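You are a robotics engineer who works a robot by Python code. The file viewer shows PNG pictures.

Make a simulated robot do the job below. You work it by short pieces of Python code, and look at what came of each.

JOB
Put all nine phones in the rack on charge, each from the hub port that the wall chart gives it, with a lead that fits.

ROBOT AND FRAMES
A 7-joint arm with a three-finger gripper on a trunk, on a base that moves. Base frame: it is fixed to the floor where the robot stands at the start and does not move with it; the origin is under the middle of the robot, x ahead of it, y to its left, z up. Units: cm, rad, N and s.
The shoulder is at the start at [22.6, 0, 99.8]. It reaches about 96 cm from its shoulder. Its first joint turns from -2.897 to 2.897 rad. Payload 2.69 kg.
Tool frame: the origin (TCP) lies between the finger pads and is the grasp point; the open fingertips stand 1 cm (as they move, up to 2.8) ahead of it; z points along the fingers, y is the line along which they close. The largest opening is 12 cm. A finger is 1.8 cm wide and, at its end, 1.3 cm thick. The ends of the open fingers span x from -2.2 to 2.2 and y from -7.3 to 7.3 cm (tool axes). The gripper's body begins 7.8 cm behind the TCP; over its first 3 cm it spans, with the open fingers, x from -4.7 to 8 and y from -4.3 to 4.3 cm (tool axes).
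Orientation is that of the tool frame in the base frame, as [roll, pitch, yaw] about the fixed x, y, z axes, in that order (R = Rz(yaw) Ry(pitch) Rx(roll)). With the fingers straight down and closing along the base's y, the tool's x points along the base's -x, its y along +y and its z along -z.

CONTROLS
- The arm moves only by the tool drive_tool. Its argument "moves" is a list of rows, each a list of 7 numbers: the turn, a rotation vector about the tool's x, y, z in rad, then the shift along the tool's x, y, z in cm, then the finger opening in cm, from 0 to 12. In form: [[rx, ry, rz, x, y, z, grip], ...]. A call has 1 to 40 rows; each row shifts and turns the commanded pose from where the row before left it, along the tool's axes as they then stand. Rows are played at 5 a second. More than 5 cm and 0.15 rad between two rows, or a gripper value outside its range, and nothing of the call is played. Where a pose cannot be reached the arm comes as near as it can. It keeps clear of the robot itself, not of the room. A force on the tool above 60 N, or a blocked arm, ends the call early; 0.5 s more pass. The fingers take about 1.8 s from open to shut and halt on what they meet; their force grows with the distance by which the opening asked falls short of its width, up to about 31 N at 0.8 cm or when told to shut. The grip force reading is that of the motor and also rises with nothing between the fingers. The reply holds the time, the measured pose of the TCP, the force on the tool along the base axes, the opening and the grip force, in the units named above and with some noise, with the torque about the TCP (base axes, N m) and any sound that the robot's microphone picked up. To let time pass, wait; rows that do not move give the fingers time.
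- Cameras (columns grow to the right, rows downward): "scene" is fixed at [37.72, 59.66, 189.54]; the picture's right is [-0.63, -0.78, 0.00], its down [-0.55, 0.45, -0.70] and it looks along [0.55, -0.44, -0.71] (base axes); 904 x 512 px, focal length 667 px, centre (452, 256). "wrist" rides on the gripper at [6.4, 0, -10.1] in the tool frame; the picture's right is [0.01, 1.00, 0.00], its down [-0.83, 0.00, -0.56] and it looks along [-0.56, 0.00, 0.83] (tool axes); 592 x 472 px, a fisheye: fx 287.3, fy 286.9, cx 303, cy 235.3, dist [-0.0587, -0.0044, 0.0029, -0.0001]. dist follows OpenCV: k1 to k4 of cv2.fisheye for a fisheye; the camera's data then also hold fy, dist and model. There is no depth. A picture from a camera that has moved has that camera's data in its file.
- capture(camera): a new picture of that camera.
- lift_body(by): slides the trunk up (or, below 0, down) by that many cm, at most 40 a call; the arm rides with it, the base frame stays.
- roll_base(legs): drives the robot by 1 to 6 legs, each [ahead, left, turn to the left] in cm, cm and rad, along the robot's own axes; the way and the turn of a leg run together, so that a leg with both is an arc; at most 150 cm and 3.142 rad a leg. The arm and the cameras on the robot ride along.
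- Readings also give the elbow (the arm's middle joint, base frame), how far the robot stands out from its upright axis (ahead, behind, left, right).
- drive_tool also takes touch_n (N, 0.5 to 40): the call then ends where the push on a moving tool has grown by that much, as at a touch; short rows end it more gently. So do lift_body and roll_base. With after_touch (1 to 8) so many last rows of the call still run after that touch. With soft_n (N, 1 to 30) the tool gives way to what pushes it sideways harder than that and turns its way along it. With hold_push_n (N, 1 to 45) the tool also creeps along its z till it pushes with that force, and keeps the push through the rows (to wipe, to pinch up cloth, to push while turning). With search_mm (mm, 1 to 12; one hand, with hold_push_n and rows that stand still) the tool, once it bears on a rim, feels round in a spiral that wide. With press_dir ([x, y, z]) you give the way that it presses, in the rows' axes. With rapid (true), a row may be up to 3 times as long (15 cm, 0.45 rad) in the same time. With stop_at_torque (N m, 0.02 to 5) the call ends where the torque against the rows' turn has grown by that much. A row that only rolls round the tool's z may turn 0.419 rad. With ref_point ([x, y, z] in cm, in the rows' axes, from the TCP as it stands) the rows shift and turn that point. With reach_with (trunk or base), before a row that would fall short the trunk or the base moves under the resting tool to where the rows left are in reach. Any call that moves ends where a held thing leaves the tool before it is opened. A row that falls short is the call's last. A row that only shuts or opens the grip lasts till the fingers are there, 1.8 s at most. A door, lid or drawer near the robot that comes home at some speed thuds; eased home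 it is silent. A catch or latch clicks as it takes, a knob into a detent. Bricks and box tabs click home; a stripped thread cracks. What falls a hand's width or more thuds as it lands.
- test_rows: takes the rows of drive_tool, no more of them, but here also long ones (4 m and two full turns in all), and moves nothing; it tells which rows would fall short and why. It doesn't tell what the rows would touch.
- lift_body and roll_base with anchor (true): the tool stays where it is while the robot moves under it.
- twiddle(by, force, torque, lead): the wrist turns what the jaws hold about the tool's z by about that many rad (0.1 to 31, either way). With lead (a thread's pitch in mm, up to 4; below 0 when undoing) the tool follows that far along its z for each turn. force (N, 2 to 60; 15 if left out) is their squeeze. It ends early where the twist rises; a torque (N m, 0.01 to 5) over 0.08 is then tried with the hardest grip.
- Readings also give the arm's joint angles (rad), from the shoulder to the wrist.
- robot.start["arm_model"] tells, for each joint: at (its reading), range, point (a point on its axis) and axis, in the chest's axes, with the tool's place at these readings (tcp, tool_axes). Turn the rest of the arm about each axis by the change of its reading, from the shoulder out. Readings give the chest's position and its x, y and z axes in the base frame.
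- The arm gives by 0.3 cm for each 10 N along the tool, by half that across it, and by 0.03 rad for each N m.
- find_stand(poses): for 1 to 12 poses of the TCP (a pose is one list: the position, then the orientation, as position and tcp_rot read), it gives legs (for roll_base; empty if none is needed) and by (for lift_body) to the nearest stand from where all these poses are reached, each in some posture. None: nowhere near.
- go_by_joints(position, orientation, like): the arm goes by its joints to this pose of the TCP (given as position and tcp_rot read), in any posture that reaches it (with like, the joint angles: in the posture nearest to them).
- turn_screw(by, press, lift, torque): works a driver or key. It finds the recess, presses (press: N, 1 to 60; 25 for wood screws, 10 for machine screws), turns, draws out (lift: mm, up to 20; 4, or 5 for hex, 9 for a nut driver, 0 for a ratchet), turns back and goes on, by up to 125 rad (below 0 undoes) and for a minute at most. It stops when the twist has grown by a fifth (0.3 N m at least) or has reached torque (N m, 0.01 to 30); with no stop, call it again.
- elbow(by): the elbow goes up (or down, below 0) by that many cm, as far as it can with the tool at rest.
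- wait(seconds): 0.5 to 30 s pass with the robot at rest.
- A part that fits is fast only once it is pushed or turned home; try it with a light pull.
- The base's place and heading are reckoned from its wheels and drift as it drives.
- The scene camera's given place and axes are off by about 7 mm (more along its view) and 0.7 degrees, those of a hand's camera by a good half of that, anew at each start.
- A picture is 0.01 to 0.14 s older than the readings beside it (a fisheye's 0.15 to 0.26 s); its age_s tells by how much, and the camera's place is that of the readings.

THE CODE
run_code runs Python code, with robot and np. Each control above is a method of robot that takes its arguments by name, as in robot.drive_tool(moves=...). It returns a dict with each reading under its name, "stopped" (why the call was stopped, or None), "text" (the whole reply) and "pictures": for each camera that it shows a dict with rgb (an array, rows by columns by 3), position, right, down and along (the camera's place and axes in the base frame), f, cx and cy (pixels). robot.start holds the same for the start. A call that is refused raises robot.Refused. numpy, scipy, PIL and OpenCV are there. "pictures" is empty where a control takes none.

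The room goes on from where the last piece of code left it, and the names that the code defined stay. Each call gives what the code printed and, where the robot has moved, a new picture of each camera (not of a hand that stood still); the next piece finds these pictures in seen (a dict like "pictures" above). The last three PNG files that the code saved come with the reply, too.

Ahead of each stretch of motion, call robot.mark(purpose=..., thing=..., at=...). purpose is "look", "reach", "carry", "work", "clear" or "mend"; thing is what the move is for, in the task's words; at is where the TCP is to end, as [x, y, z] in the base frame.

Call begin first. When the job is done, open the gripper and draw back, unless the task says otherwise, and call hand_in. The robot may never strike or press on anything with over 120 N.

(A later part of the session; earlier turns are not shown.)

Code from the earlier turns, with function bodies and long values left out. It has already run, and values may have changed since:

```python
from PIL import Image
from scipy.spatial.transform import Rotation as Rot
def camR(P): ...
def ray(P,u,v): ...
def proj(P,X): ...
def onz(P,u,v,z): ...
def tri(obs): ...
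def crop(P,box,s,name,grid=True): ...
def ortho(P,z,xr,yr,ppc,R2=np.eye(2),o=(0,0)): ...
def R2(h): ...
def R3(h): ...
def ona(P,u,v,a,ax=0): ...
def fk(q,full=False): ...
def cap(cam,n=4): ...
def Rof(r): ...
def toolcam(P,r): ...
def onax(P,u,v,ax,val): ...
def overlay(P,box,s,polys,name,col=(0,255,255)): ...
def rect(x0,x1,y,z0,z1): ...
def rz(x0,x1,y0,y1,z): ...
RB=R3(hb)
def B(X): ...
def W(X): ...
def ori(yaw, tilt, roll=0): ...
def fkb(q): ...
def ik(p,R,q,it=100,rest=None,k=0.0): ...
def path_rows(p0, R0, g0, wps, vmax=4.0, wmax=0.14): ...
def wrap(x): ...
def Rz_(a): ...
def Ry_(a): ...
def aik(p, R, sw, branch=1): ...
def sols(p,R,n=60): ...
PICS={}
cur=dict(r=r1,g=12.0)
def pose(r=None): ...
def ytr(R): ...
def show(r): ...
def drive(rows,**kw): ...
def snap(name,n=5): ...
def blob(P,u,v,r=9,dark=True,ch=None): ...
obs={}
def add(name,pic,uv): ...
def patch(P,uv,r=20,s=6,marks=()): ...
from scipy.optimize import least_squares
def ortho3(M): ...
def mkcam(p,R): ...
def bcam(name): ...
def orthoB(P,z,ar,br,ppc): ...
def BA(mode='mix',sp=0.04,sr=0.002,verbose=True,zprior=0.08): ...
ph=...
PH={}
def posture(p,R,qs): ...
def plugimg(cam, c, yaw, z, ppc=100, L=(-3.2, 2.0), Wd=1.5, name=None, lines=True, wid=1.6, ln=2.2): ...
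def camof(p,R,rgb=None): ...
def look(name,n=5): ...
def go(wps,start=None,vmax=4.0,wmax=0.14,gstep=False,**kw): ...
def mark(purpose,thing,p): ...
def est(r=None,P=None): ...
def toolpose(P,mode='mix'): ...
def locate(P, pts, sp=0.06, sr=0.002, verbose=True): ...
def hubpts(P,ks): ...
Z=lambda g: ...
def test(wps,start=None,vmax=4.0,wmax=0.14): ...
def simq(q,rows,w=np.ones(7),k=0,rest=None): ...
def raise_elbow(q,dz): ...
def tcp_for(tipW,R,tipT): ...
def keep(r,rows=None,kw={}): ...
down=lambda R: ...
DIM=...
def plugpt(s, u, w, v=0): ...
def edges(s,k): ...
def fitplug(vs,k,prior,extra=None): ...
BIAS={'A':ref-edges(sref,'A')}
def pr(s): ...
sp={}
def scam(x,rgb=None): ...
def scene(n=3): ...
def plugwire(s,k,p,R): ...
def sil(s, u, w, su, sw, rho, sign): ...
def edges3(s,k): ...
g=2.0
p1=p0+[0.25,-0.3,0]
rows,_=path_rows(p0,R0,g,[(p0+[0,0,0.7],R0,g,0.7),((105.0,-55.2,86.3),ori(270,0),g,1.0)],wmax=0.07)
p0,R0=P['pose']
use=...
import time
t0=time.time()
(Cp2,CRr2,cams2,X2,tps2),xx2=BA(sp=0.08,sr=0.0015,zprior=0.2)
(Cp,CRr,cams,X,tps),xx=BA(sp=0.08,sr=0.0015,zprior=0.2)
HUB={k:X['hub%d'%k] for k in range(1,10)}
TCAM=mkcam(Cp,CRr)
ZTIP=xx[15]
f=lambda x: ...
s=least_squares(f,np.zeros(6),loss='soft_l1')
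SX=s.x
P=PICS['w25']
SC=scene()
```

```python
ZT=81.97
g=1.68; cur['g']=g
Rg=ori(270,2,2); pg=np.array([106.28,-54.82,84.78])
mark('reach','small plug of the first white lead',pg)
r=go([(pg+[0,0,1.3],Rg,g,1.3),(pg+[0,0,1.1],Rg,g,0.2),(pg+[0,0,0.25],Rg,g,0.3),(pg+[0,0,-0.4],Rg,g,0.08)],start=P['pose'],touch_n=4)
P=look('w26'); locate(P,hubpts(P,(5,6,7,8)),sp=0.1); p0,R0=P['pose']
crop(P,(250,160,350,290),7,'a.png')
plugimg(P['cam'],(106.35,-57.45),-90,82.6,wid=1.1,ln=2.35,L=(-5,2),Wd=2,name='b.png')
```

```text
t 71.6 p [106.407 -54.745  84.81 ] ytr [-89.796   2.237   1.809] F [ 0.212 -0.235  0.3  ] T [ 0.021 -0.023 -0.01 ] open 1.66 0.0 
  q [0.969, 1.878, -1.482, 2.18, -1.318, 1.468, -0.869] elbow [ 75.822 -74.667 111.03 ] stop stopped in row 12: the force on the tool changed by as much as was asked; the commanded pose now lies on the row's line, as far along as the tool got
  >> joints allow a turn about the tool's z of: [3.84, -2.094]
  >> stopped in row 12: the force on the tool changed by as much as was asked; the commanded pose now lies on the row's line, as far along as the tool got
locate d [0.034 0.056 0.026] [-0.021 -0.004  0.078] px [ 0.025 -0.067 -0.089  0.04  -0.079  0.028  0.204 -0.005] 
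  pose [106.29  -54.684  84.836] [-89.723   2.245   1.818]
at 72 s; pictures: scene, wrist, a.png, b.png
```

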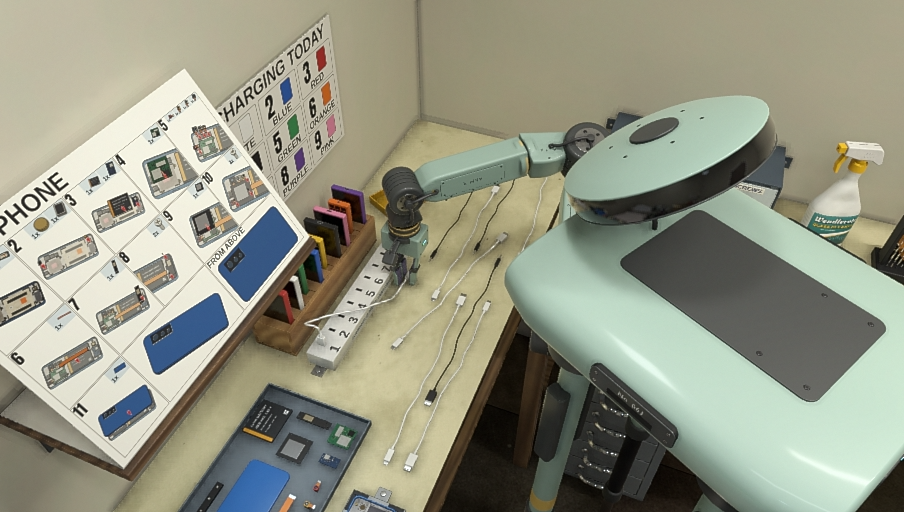

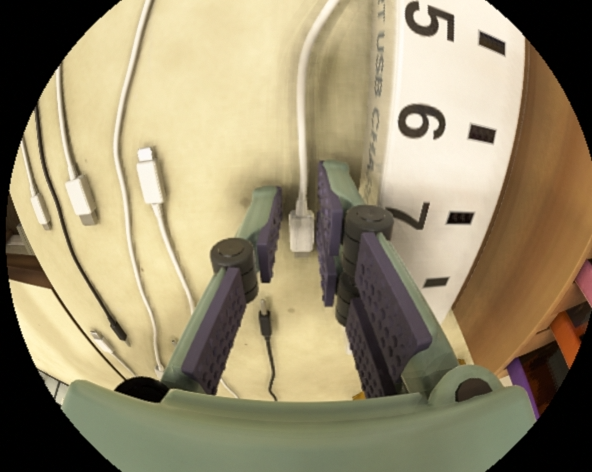

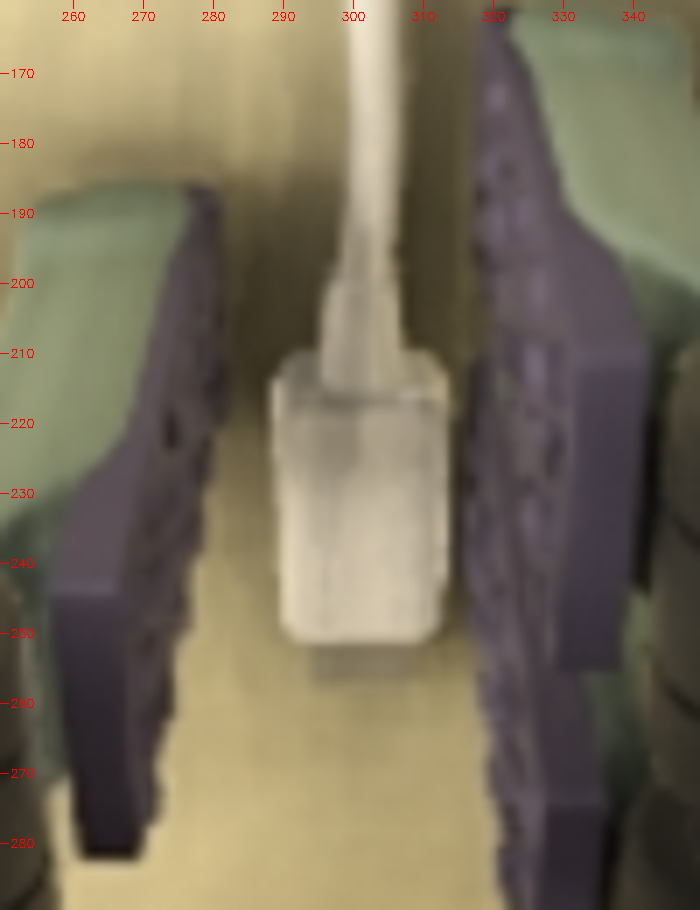

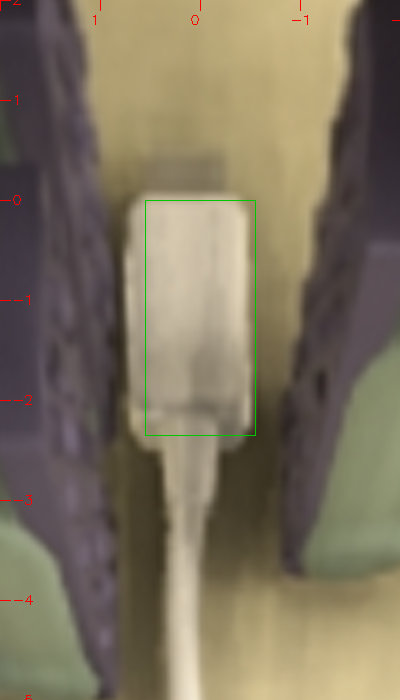

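```python
c=P['cam']; rb=onz(c,301,209.7,ZT+0.05); rt=onax(c,301,216.5,1,rb[1]); print(rb,rt,onz(c,301.3,251.3,rt[2]),onz(c,301.3,257.3,ZT+0.44))
p1=p0+[0.08,-0.32,-0.03]
rows,_=path_rows(p0,R0,g,[(p1,R0,g)])
g=0.85
r=drive(rows+[Z(1.68),Z(g),Z(g)])
mark('carry','first white lead, small plug to the white phone',(122.5,-37,101))
rows,_=path_rows(p1,R0,g,[(p1+[-0.2,0,1.2],R0,g,1.2),((105,-55,91),ori(270,0),g,2.5)])
r=drive(rows+[Z(g)])
P=look('w27'); crop(P,(250,160,350,290),7,'a.png')
def post(p,R,zel,q=None):
    # posture for a pose with the elbow at height zel (or as high as it goes)
    q=ik(np.array(p,float),R,q if q is not None else cur['r']['joint angles'],200)[0]
    dz=zel-fkb(q)[2][3][2]
    return raise_elbow(q,dz) if abs(dz)>0.5 else q
def jpath(q0,q1,n=8):
    for t in np.linspace(0,1,n+1):
        q=np.array(q0)*(1-t)+np.array(q1)*t; p,R,pts,_=fkb(q); print('   ',p,ytr(R).round(0),'wrist',pts[5].round(0),'elb',pts[3].round(0))
tipT=np.array([-3.08,0,2.4]); Rq=ori(270,-77)
pq=tcp_for((105.7,-57,ZT+4),Rq,tipT); q1=post(pq,Rq,108,[0.9,1.7,-1.9,1.6,0,1.3,-1.8]); print(pq,q1); jpath(r['joint angles'],q1)
```

```text
[106.47  -55.309  82.02 ] [106.453 -55.309  82.654] [106.486 -57.458  82.654] [106.498 -58.079  82.41 ]
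t 72.8 p [106.327 -55.09   84.82 ] ytr [-89.797   2.122   1.866] F [0.  0.  0.8] T [-0.017  0.01   0.01 ] open 1.19 11.0 
  q [0.974, 1.874, -1.482, 2.175, -1.319, 1.47, -0.88] elbow [ 75.9   -74.469 110.74 ] stop None
  >> mean force: [-0.34, 0.34, 1.03]
  >> joints allow a turn about the tool's z of: [3.84, -2.094]
t 74.3 p [104.858 -55.351  90.79 ] ytr [-90.211  -0.115   0.206] F [ 1.393 -0.788 -0.2  ] T [ 0.023  0.021 -0.01 ] open 1.19 11.3 
  q [1.023, 1.92, -1.34, 2.126, -1.154, 1.569, -0.934] elbow [ 73.942 -74.051 112.89 ] stop None
  >> joints allow a turn about the tool's z of: [4.014, -2.094]
[105.7   -58.646  89.511] [ 1.055  1.842 -1.982  1.604  0.043  1.55  -1.981]
    [104.813 -55.195  90.831] [-90.  -0.   0.] wrist [105. -55. 114.] elb [ 74. -74. 113.]
    [103.364 -54.8    89.322] [-87.  -9.  -7.] wrist [106. -58. 112.] elb [ 74. -74. 112.]
    [102.292 -54.334  88.439] [-84. -20. -12.] wrist [107. -62. 110.] elb [ 74. -74. 112.]
    [101.703 -53.966  88.078] [-81. -31. -14.] wrist [108. -65. 108.] elb [ 74. -75. 111.]
    [101.643 -53.86   88.112] [-79. -42. -14.] wrist [109. -68. 105.] elb [ 73. -75. 110.]
    [102.1   -54.167  88.401] [-79. -52. -12.] wrist [109. -72. 103.] elb [ 73. -75. 110.]
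    [103.01  -55.012  88.809] [-81. -62.  -8.] wrist [108. -75. 100.] elb [ 73. -75. 109.]
    [104.259 -56.487  89.211] [-84. -70.  -4.] wrist [107. -78.  97.] elb [ 73. -75. 109.]
    [105.7   -58.646  89.511] [-90. -77.   0.] wrist [106. -82.  95.] elb [ 73. -76. 108.]
at 74 s; pictures: scene, wrist, a.png
```

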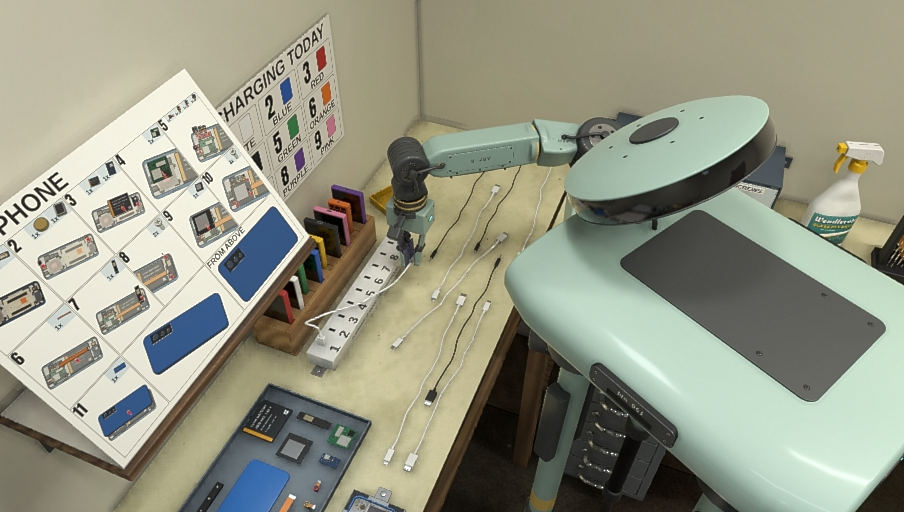

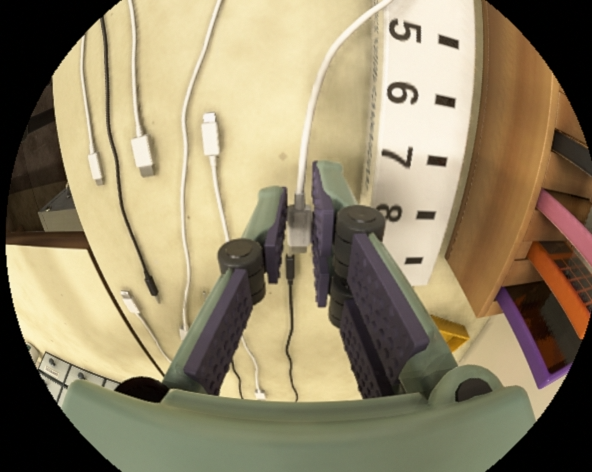

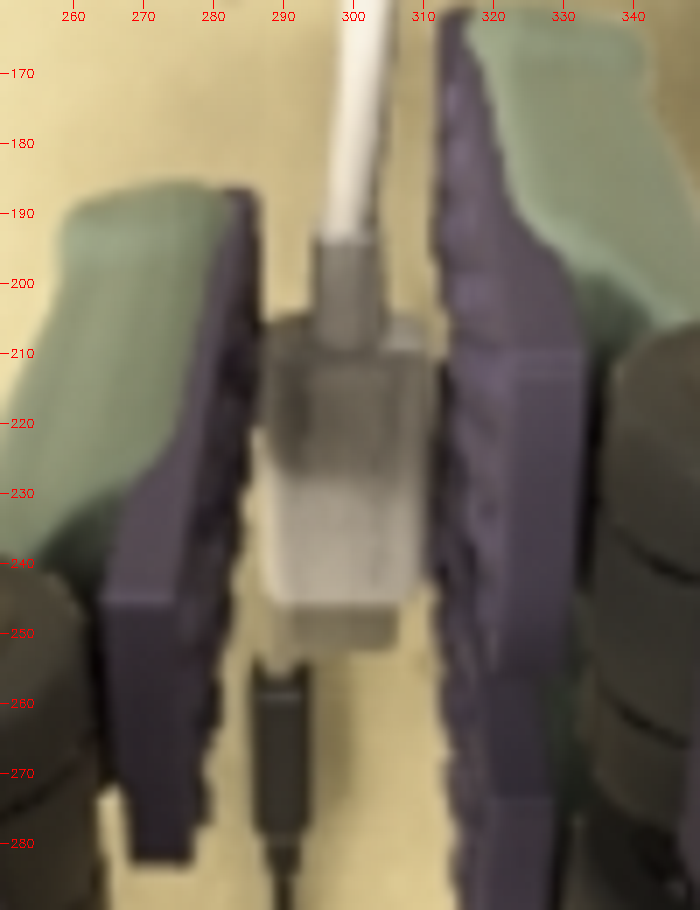

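```python
def gj(p,R,q):
    r=robot.go_by_joints(position=[float(x) for x in W(p)],orientation=[float(x) for x in Rot.from_matrix(RB@R).as_euler('xyz')],like=[float(x) for x in q]); return keep(r)
DIM['C'].update(L=2.22,t=0.66,wd=1.19,ls=0.63,ts=0.26,ws=0.83)
s=least_squares(lambda s:np.r_[edges3(s,'C')-[204.5,245.8,252.3],(s[1]-2.45)/0.1,(s[2]-2)/1],[-2.3,2.5,0]); print(s.x,s.fun); sC=s.x; BIAS['C']=-s.fun[:3]
r=gj(pq,Rq,q1)
P=look('w28'); crop(P,(250,160,350,290),7,'a.png'); print(P['pose'][0]+P['pose'][1]@plugpt(sC,0.65,0))
```

```text
[-2.286  2.497  2.468] [-1.038 -0.091  1.364  0.475  0.468]
t 76.5 p [105.758 -58.675  89.61 ] ytr [-89.844 -76.777  -0.1  ] F [-0.371 -0.25  -0.7  ] T [-0.05  -0.006  0.01 ] open 1.23 11.0 
  q [1.087, 1.765, -1.894, 1.607, -0.042, 1.548, -1.897] elbow [ 71.616 -75.826 105.79 ] stop None
[105.687 -56.773  86.15 ]
at 76 s; pictures: scene, wrist, a.png
```

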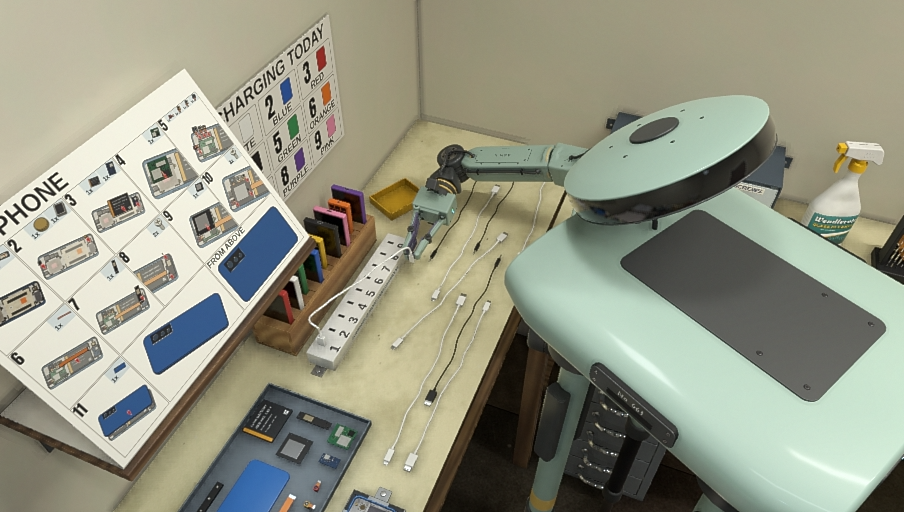

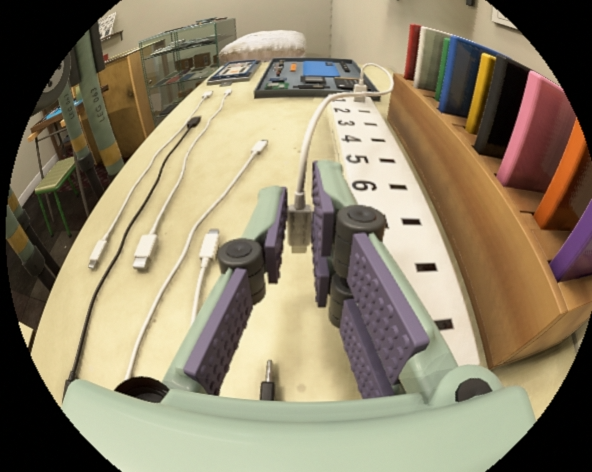

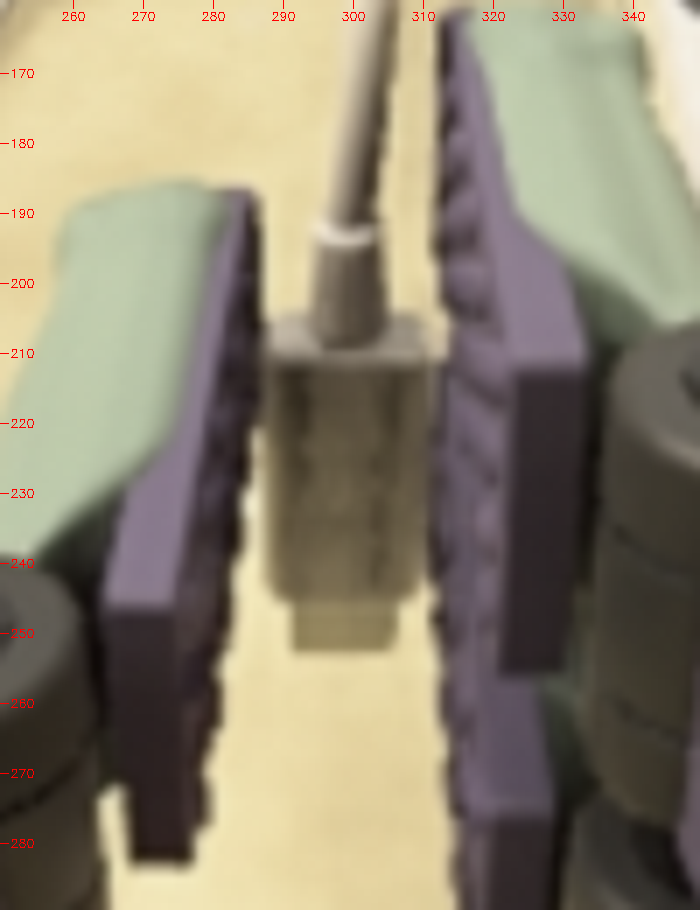

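```python
def pivot(spot,s,k,g,th1=32,gam0=13,F=9,yaw=270,start=None,zs=None):
    d=DIM[k]; zs=ZT if zs is None else zs
    tipT=plugpt(s,d['ls']+0.03,0); Gx=-0.55; uG=-(Gx-s[0])/np.cos(np.radians(s[2])); G=plugpt(s,uG,0); L=np.linalg.norm(tipT-G)
    Ra=ori(yaw,-(90-gam0)); Rb=ori(yaw,-(90-th1)); tip=np.array([spot[0],spot[1],zs]); pa=tcp_for(tip,Ra,tipT)
    back=-np.array([Ra[0,2],Ra[1,2],0]); back/=np.linalg.norm(back)
    p0,R0=start or est()
    rows,_=path_rows(p0,R0,g,[(pa+[0,0,0.9],Ra,g,1.6),(pa+[0,0,0.25],Ra,g,0.65)])
    drive(rows)
    G0=pa+Ra@G; G1=tip+[0,0,L-0.06]+back*0.2; G2=tip+[0,0,L-0.14]+back*0.2
    Rm=ori(yaw,-(90-gam0-2))
    rows,_=path_rows(pa,Ra,g,[(G1-Rm@G,Rm,g,0.17)]+[(G1+(G2-G1)*t-ori(yaw,-(90-gam0-2-(th1-gam0-2)*t))@G,ori(yaw,-(90-gam0-2-(th1-gam0-2)*t)),g) for t in np.linspace(0,1,int((th1-gam0)/3.5)+1)[1:]])
    r=drive([Z(g)]*4+rows+[Z(g)],hold_push_n=F,press_dir=down(ori(yaw,-(90-(gam0+th1)/2))))
    return G,L
mark('work','stand the small plug upright in the fingers',(105.7,-59.3,85.8))
G,L=pivot((105.7,-57),sC,'C',g); print(G,L)
P=look('w29'); locate(P,hubpts(P,(6,7,8)),sp=0.1); p0,R0=P['pose']
Image.fromarray(np.hstack([crop(PICS['w28'],(270,170,330,270),9,None),crop(P,(270,170,330,270),9,None)])).save('a.png')
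SC=scene(); crop(SC,(390,245,435,290),18,'b.png')
```

```text
t 77.7 p [105.902 -58.928  85.53 ] ytr [-89.9   -76.891  -0.086] F [-0.261  0.148  1.4  ] T [ 0.017 -0.01   0.01 ] open 1.23 11.5 
  q [1.063, 1.709, -1.95, 1.571, -0.084, 1.543, -1.948] elbow [ 72.639 -76.577 103.57 ] stop None
  >> joints allow a turn about the tool's z of: [5.411, -1.745]
t 80.7 p [105.806 -58.955  85.83 ] ytr [-90.335 -58.5     0.287] F [-0.526  1.102 12.6  ] T [ 0.24  -0.044  0.01 ] open 1.18 11.4 
  q [1.084, 1.885, -1.915, 1.691, -0.227, 1.389, -1.89] elbow [ 71.857 -75.238 109.82 ] stop None
  >> joints allow a turn about the tool's z of: [5.236, -1.745]
[-0.55   0.     2.423] 2.3977671527235365
locate d [-0.061 -0.054  0.197] [ 0.106 -0.023 -0.036] px [ 0.092 -0.353  0.048  0.056 -0.123  0.137] 
  pose [105.695 -58.96   86.005] [-90.331 -58.685   0.24 ]
at 81 s; pictures: scene, wrist, a.png, b.png
```

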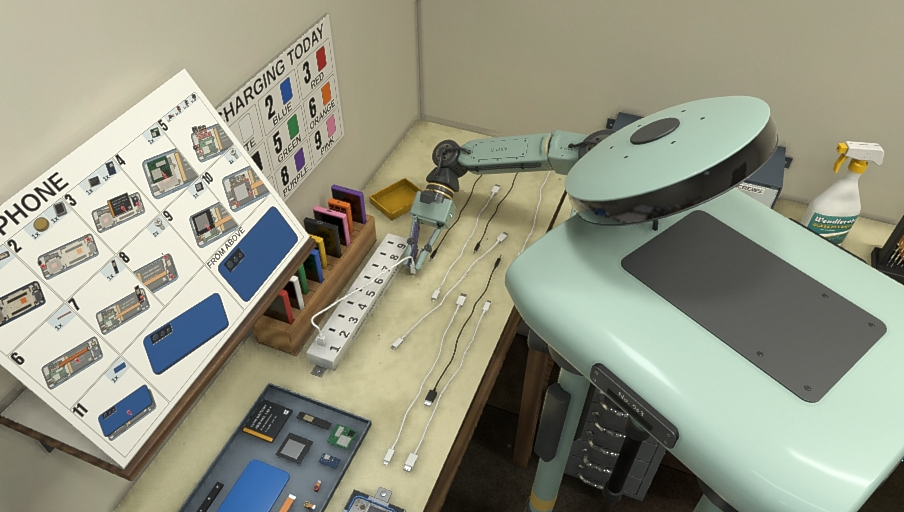

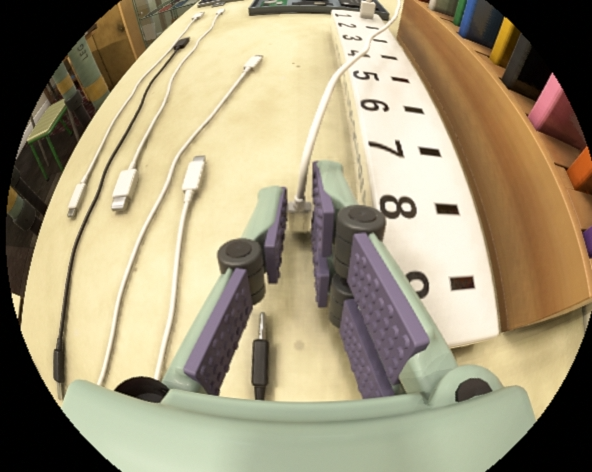

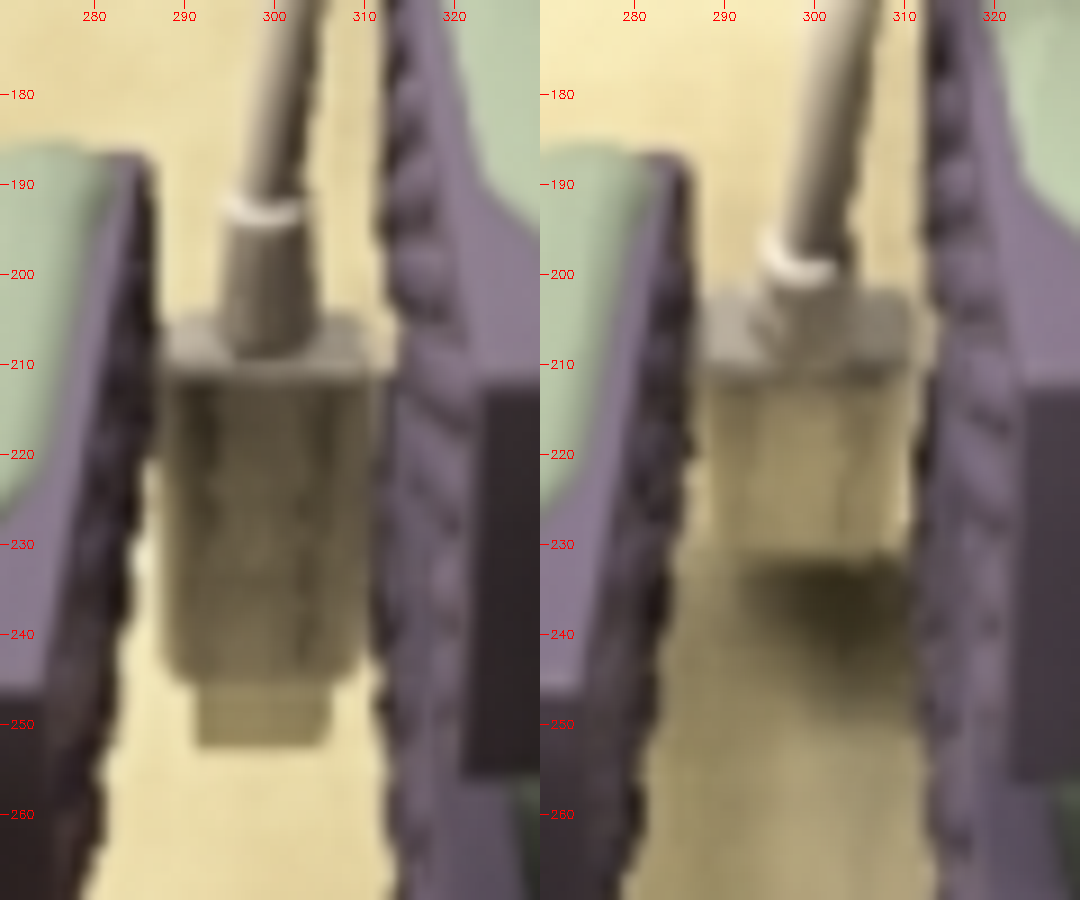

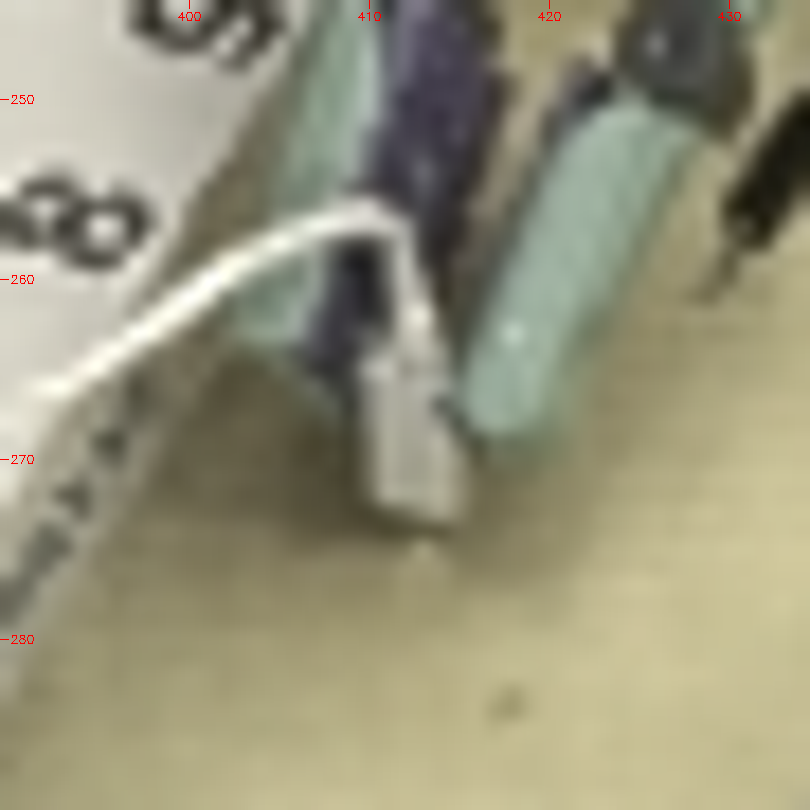

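```python
def feats(s,k):
    d=DIM[k]; e=edges3(s,k)
    return np.array([proj(TCAM,plugpt(s,-d['L']-0.85,0.2))[1],e[0],proj(TCAM,plugpt(s,-d['L']+0.05,d['t']/2-0.03))[1],e[1],e[2]])
def refit(s0,v0,v1,k,contact=None,extra=None,Gx=-0.55):
    b=np.array(v0,float)-feats(s0,k); v1=np.array(v1,float); ok=~np.isnan(v1-b)
    uG=-(Gx-s0[0])/np.cos(np.radians(s0[2])); G=plugpt(s0,uG,0)
    def f(s):
        r=list(((feats(s,k)+b-v1)/np.array([0.5,0.4,0.6,0.3,0.3]))[ok])+list((plugpt(s,uG,0)-G)[[0,2]]/0.2)
        if contact: r+=[((contact[0]+contact[1]@plugpt(s,DIM[k]['ls']+0.03,0))[2]-contact[2])/0.1]
        if extra: r+=list(extra(s))
        return r
    o=least_squares(f,[s0[0],s0[1]+0.7,25]); s=o.x
    cor=np.array([-2.2,0,ZTIP+0.05])-plugpt(s,0,0); U=plugpt(s,1,0)-plugpt(s,0,0); Wv=plugpt(s,0,1)-plugpt(s,0,0)
    print('plug',s,'res',o.fun,'slip',plugpt(s,uG,0)-G,'corner above shoulder',round(-cor@U,2),'off axis',round(cor@Wv,2)); return s
nan=np.nan
v0=[193.3,204.3,211.3,245.5,252.6]
sC1=refit(sC,v0,[199.8,202,211.5,232.3,nan],'C',contact=(p0-[0,0,0.1],R0,ZT))
overlay(SC,(400,255,425,280),30,plugwire(sC1,'C',p0-[0,0,0.1],R0),'a.png')
tipT=plugpt(sC1,0.66,0)+[0,-0.03,0]; Ri=ori(270,-(90-sC1[2]))
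PH['white']=np.array([122.56,-34.6,97.84]); PH['red']=np.array([122.56,-30.8,97.84])
pa=tcp_for(PH['white']+[0,0,2.0],Ri,tipT)
wps=[(p0+[0,0,1.5],R0,g,1.5),((101,-52,94),Ri,g),((99,-41,101),Ri,g),((104,-32,105),Ri,g),((115,-32,106),Ri,g),(pa+[0,1,1.5],Ri,g,3),(pa,Ri,g,1.0)]
rows=test(wps,start=(p0,R0)); o=simq(cur['r']['joint angles'],rows,w=[1,1,1,1,1.3,1.3,1.3])
for q in o[::3]+o[-1:]: print(q,fkb(q)[2][3],fkb(q)[2][5])
```

```text
plug [-1.889  3.31  29.009] res [-0.011 -1.414  1.724  0.228  0.904  0.222 -0.583] slip [0.181 0.    0.044] corner above shoulder 0.04 off axis 0.71
19 rows; own ik [ 0.553  2.056 -1.706  1.475 -0.015  1.221 -1.459] [ 87.767 -66.931 116.162] | every row is in reach
[ 1.091  1.906 -1.895  1.692 -0.209  1.404 -1.877] [ 71.441 -75.064 110.56 ] [105.62  -79.07   99.422]
[ 1.252  2.026 -1.739  1.976 -0.088  1.324 -1.797] [ 66.339 -73.27  115.078] [101.101 -72.588 105.107]
[ 1.307  2.129 -1.55   2.164  0.046  1.194 -1.696] [ 65.11  -71.041 118.916] [ 99.608 -64.339 110.359]
[ 1.164  2.223 -1.429  2.182  0.18   1.037 -1.582] [ 69.7   -69.122 122.03 ] [102.447 -55.588 114.771]
[ 0.836  2.257 -1.577  1.917  0.195  1.036 -1.532] [ 78.785 -66.986 122.571] [111.45  -52.585 116.754]
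[ 0.589  2.186 -1.75   1.583  0.135  1.168 -1.522] [ 85.762 -65.544 120.03 ] [120.178 -54.968 116.576]
[ 0.532  2.13  -1.808  1.474  0.1    1.223 -1.546] [ 87.698 -65.62  118.17 ] [122.705 -57.159 114.823]
[ 0.532  2.13  -1.808  1.474  0.1    1.223 -1.546] [ 87.698 -65.62  118.17 ] [122.705 -57.159 114.823]
at 81 s; pictures: scene, wrist, a.png
```

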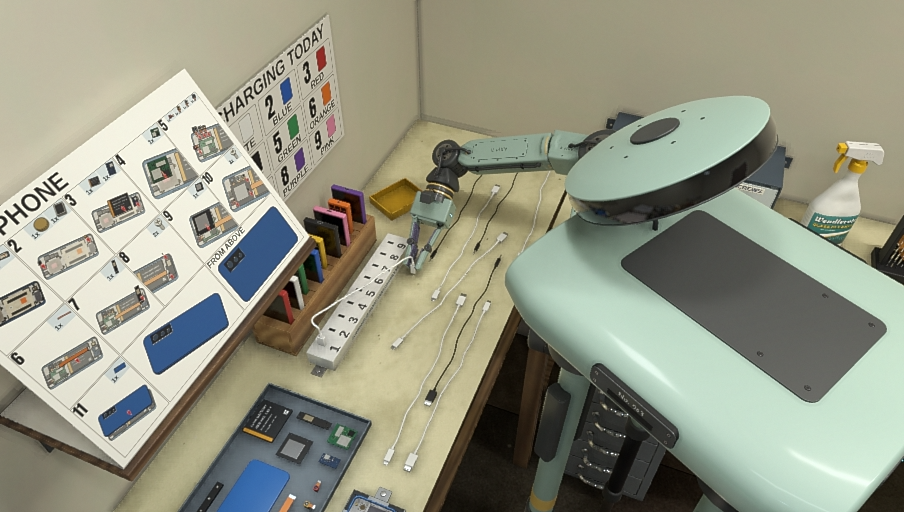

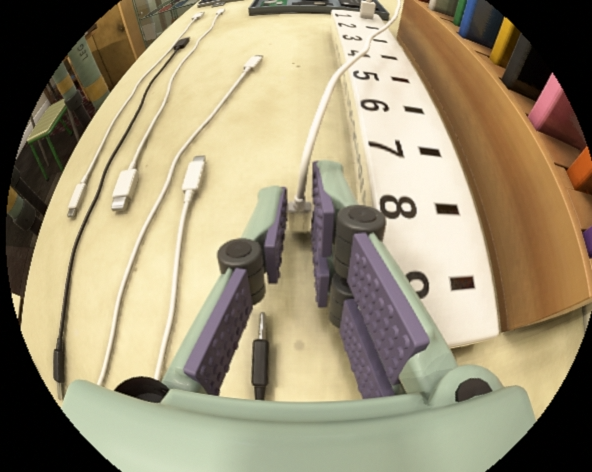

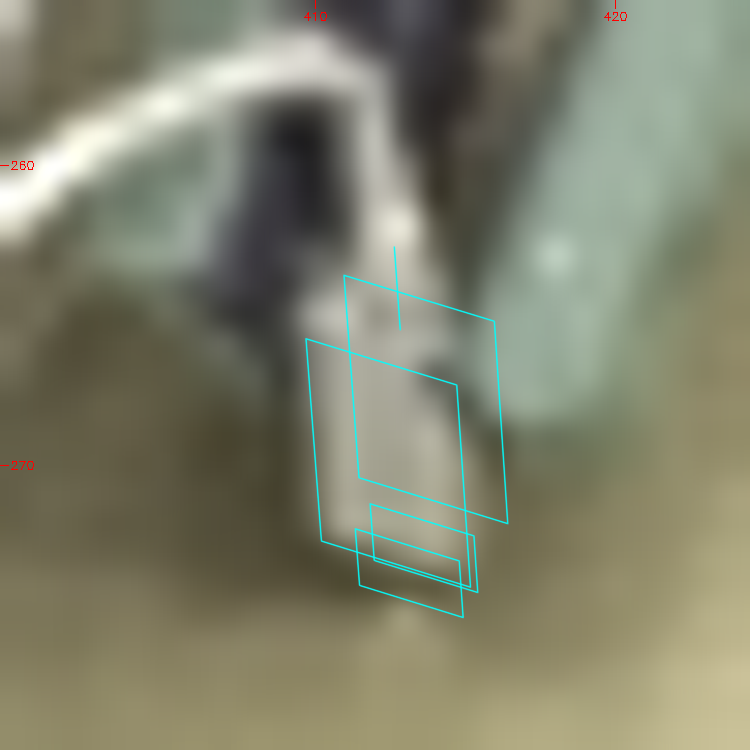

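```python
mark('carry','first white lead, small plug to the white phone',tcp_for(PH['white']-[0,0,0.65],Ri,tipT))
rows,_=path_rows(p0,R0,g,wps)
r=drive(rows+[Z(g)]*2)
P=look('w30'); crop(P,(240,150,360,330),7,'a.png')
SC=scene(); crop(SC,(260,200,420,380),6,'b.png')
```

```text
t 85.0 p [122.775 -36.476 102.93 ] ytr [-89.763 -60.335  -0.385] F [-0.197 -0.348  1.2  ] T [ 0.    0.   -0.01] open 1.18 10.9 
  q [0.552, 1.836, -1.484, 1.477, -0.335, 1.257, -1.241] elbow [ 89.36  -69.159 109.54 ] stop None
  >> mean force: [0.22, -0.38, -0.03]
  >> joints allow a turn about the tool's z of: [4.538, -2.094]
at 85 s; pictures: scene, wrist, a.png, b.png
```

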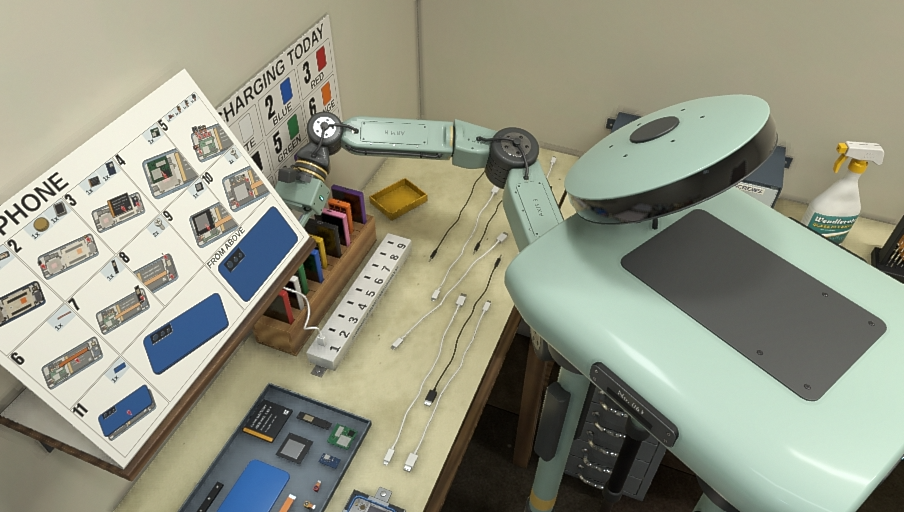

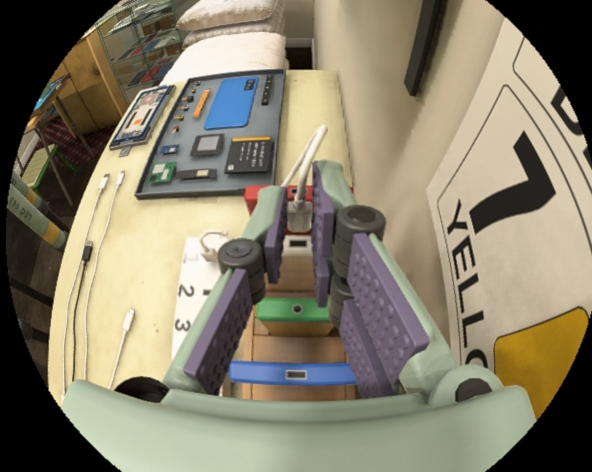

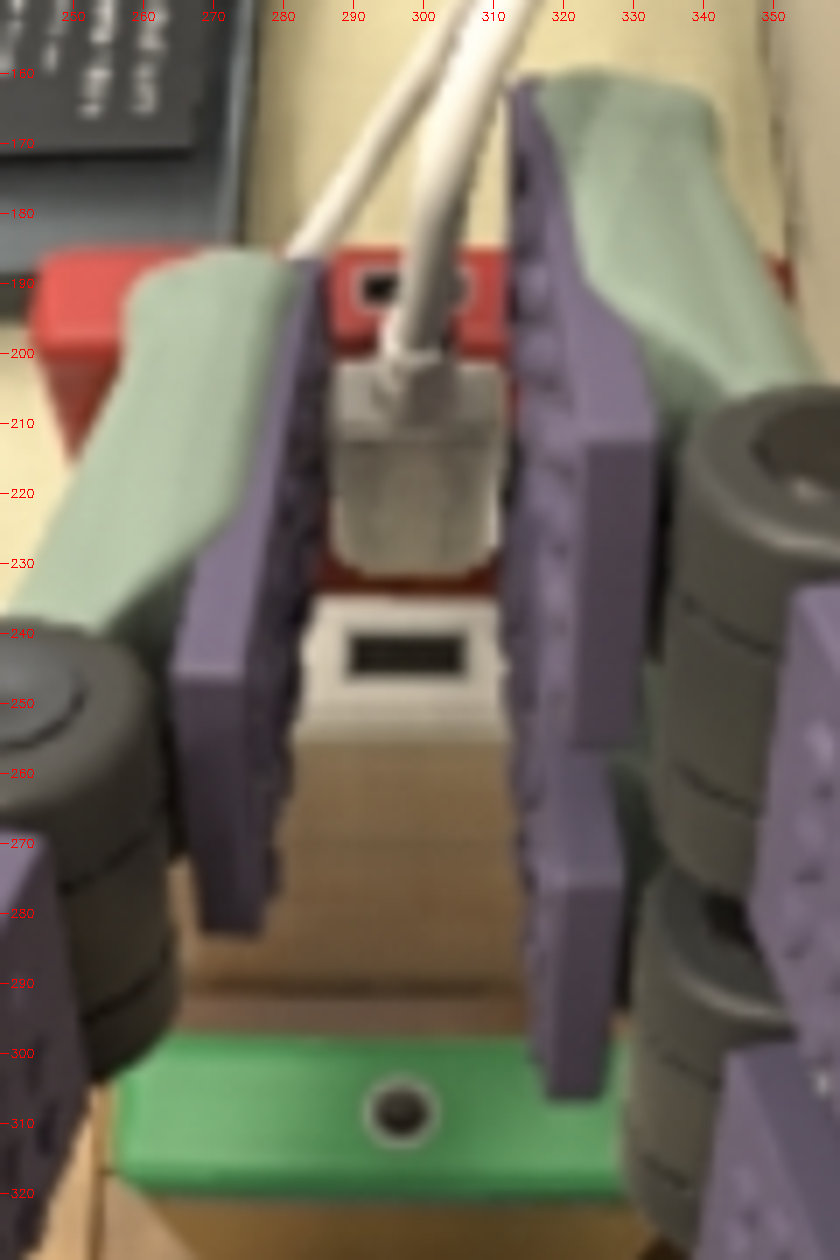

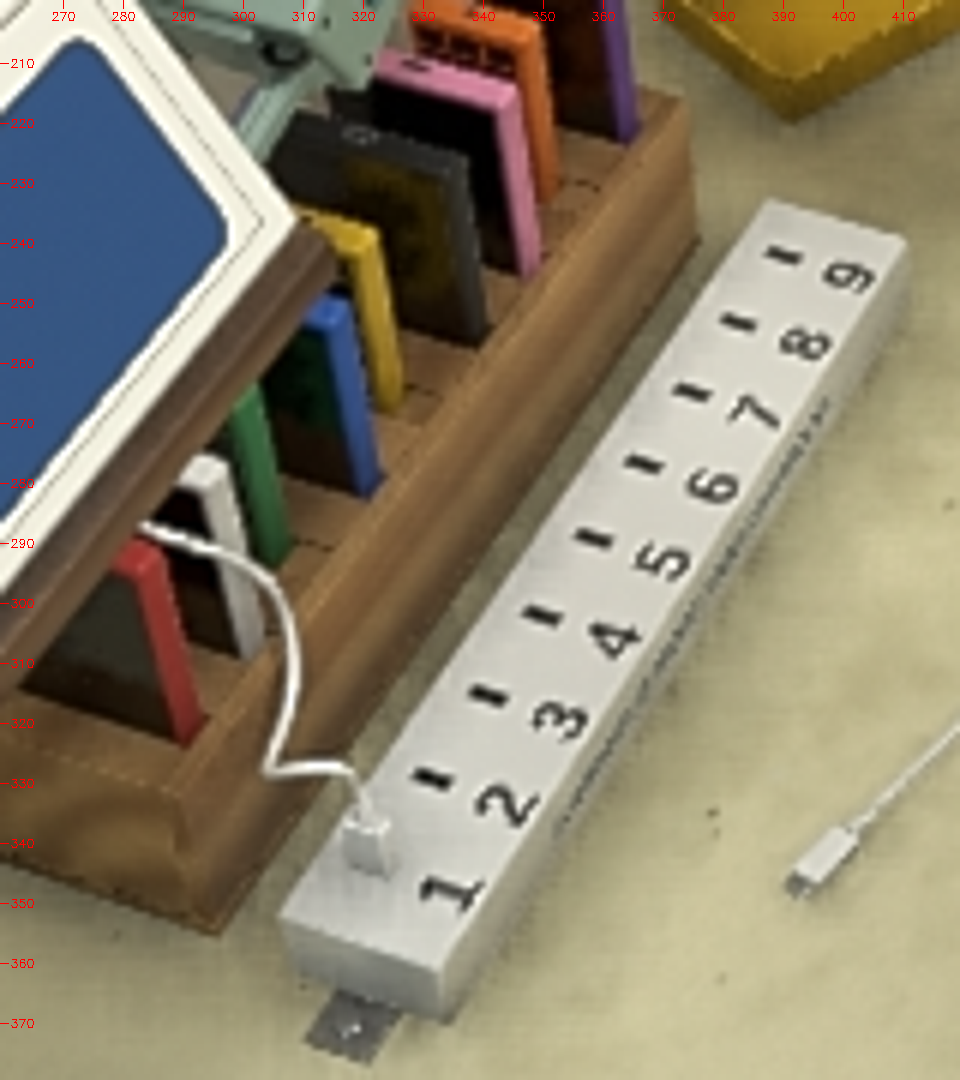

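```python
uvw=blob(P,297.5,243,12); uvg=blob(P,296.7,308.3,6); uvb=blob(P,296,374,12); print(uvw,uvg,uvb)
locate(P,[(PH['green'],uvg,0.7),(PH['blue'],uvb,0.7)],sp=0.1); p0,R0=P['pose']
print('white',onz(P['cam'],*uvw,97.84),'red',onz(P['cam'],298.6,190.7,97.84),'green',onz(P['cam'],*uvg,97.25),'blue',onz(P['cam'],*uvb,97.84))
print('hub?',proj(P['cam'],HUB[2]),blob(P,207,293,6))
def ex(s): return (plugpt(s,0,0)-plugpt(sC1,0,0))[[0,2]]/0.1
sC2=refit(sC,v0,[200.3,201.2,211.8,231.7,nan],'C',extra=ex)
tipT=plugpt(sC2,0.66,0)+[0,-0.02,0]; print('tip',p0+R0@tipT, 'u of tip',proj(TCAM,tipT),proj(TCAM,plugpt(sC2,0,0.33)))
```

```text
[297.773 243.097] [297.006 308.767] [295.4   374.298]
locate d [ 0.022 -0.     0.013] [0.001 0.001 0.027] px [-0.927 -0.16   0.924  0.15 ] 
  pose [122.742 -36.46  102.89 ] [-89.709 -60.391  -0.437]
white [122.594 -34.585  97.84 ] red [122.582 -30.801  97.84 ] green [122.596 -38.406  97.25 ] blue [122.57  -42.177  97.84 ]
hub? [208.737 292.615] [206.641 292.03 ]
plug [-1.864  3.345 30.009] res [-0.638  0.073  1.082 -0.079  0.954  0.267  0.249  0.354] slip [0.191 0.    0.053] corner above shoulder 0.05 off axis 0.75
tip [122.682 -34.468  98.957] u of tip [299.035 232.75 ] [299.278 232.725]
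at 85 s; pictures: none, as the robot has not moved
```

```python
PH['white']=onz(P['cam'],*uvw,97.84); PH['red']=onz(P['cam'],298.6,190.7,97.84)
Ri=ori(270,-(90-sC2[2])); T=PH['white']
mark('work','plug the first white lead into the white phone',tcp_for(T-[0,0,0.65],Ri,tipT))
r=go([(tcp_for(T+[0,0,0.4],Ri,tipT),Ri,g,0.4),(tcp_for(T+[0,0,-0.9],Ri,tipT),Ri,g,0.1)],start=(p0,R0),touch_n=6)
P=look('w31'); uvg=blob(P,*proj(P['cam'],PH['green']),6); uvb=blob(P,*proj(P['cam'],PH['blue']),12)
PH['green']=onz(PICS['w30']['cam'],297.006,308.767,97.25); PH['blue']=onz(PICS['w30']['cam'],295.4,374.298,97.84)
locate(P,[(PH['green'],uvg,0.3),(PH['blue'],uvb,0.3)],sp=0.1); p0,R0=P['pose']; print('tip',p0+R0@tipT-T)
crop(P,(260,170,340,270),9,'a.png')
```

```text
t 88.2 p [122.603 -36.597 101.4  ] ytr [-89.856 -60.45    0.384] F [-0.957  0.542 -0.8  ] T [-0.009  0.005 -0.03 ] open 1.18 10.9 
  q [0.564, 1.812, -1.491, 1.508, -0.358, 1.23, -1.257] elbow [ 88.957 -69.667 108.7  ] stop stopped in row 13: the force on the tool changed by as much as was asked; the commanded pose now lies on the row's line, as far along as the tool got
  >> joints allow a turn about the tool's z of: [4.538, -2.094]
  >> stopped in row 13: the force on the tool changed by as much as was asked; the commanded pose now lies on the row's line, as far along as the tool got
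locate d [-0.015 -0.013  0.003] [-0.001 -0.005 -0.04 ] px [ 0.215 -0.001 -0.202  0.007] 
  pose [122.543 -36.535 101.353] [-89.887 -60.401   0.352]
tip [-0.051  0.042 -0.42 ]
at 88 s; pictures: scene, wrist, a.png
```

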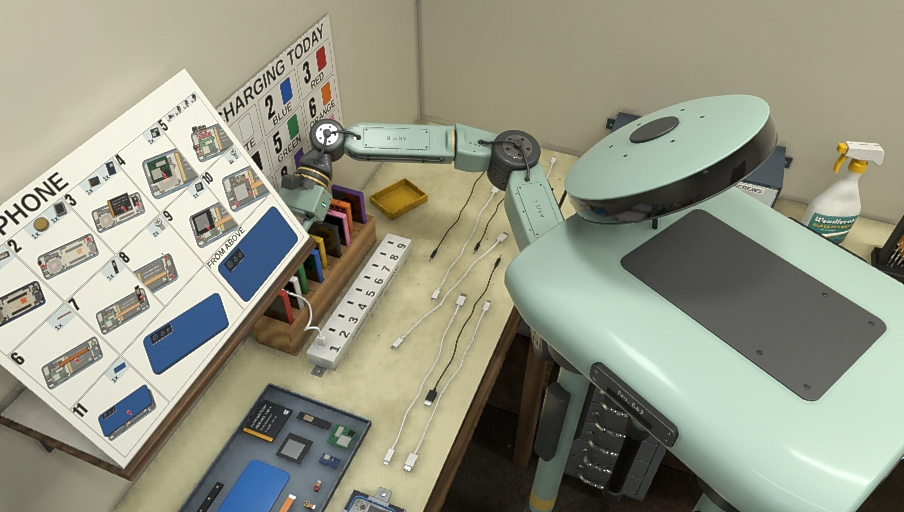

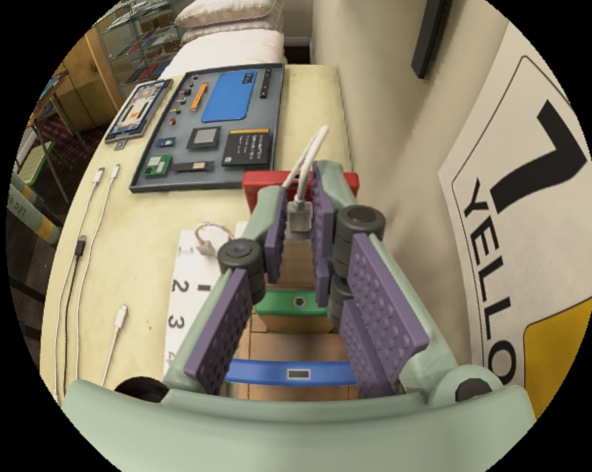

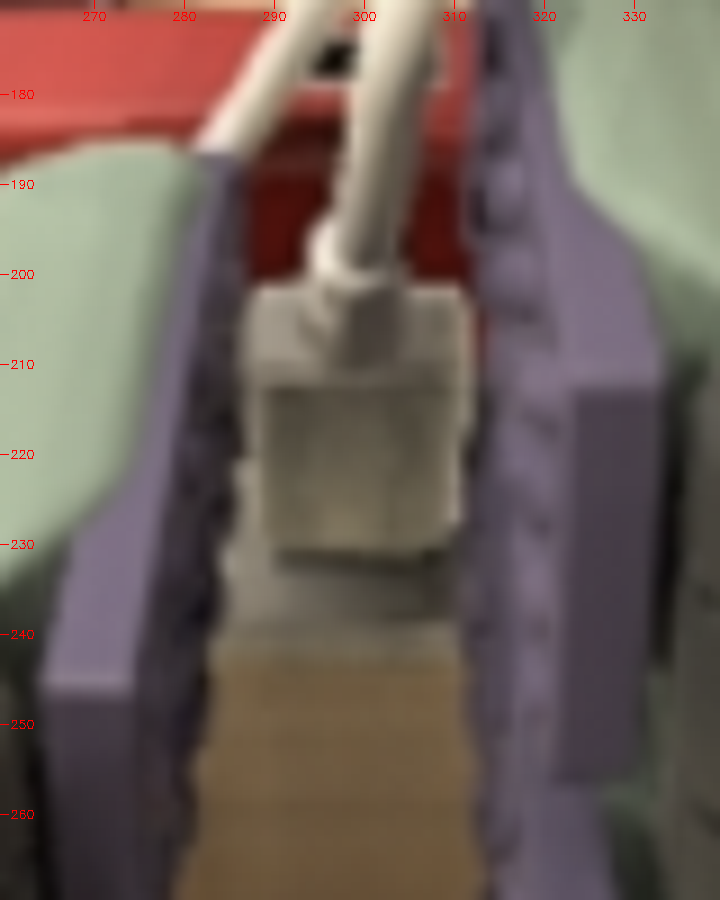

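```python
g=0.3
r=drive([Z(g)]*10,hold_push_n=17,press_dir=down(R0))
def locph(P,names):
    pts=[]
    for n in names: pts.append((PH[n],blob(P,*proj(P['cam'],PH[n]),6 if n in('green','yellow','orange') else 12),0.3))
    return locate(P,pts,sp=0.1)
P=look('w32'); p0,R0=locph(P,('green','blue')); print('tip',p0+R0@tipT-T)
crop(P,(260,170,340,270),9,'a.png')
```

```text
t 91.3 p [122.592 -36.637 100.95 ] ytr [-90.009 -60.915   0.685] F [ 1.532 -1.556 16.8  ] T [ 0.287 -0.082 -0.02 ] open 1.18 30.3 
  q [0.569, 1.796, -1.492, 1.517, -0.365, 1.216, -1.265] elbow [ 88.857 -69.782 108.16 ] stop None
  >> mean force: [1.47, -0.08, 16.42]
  >> joints allow a turn about the tool's z of: [4.538, -2.094]
  >> heard: snap
locate d [-0.075 -0.054 -0.005] [-0.003 -0.009 -0.104] px [ 0.647  0.014 -0.611  0.011] 
  pose [122.539 -36.589 100.821] [-90.178 -60.922   0.718]
tip [-0.019  0.023 -0.934]
at 91 s; pictures: scene, wrist, a.png
```

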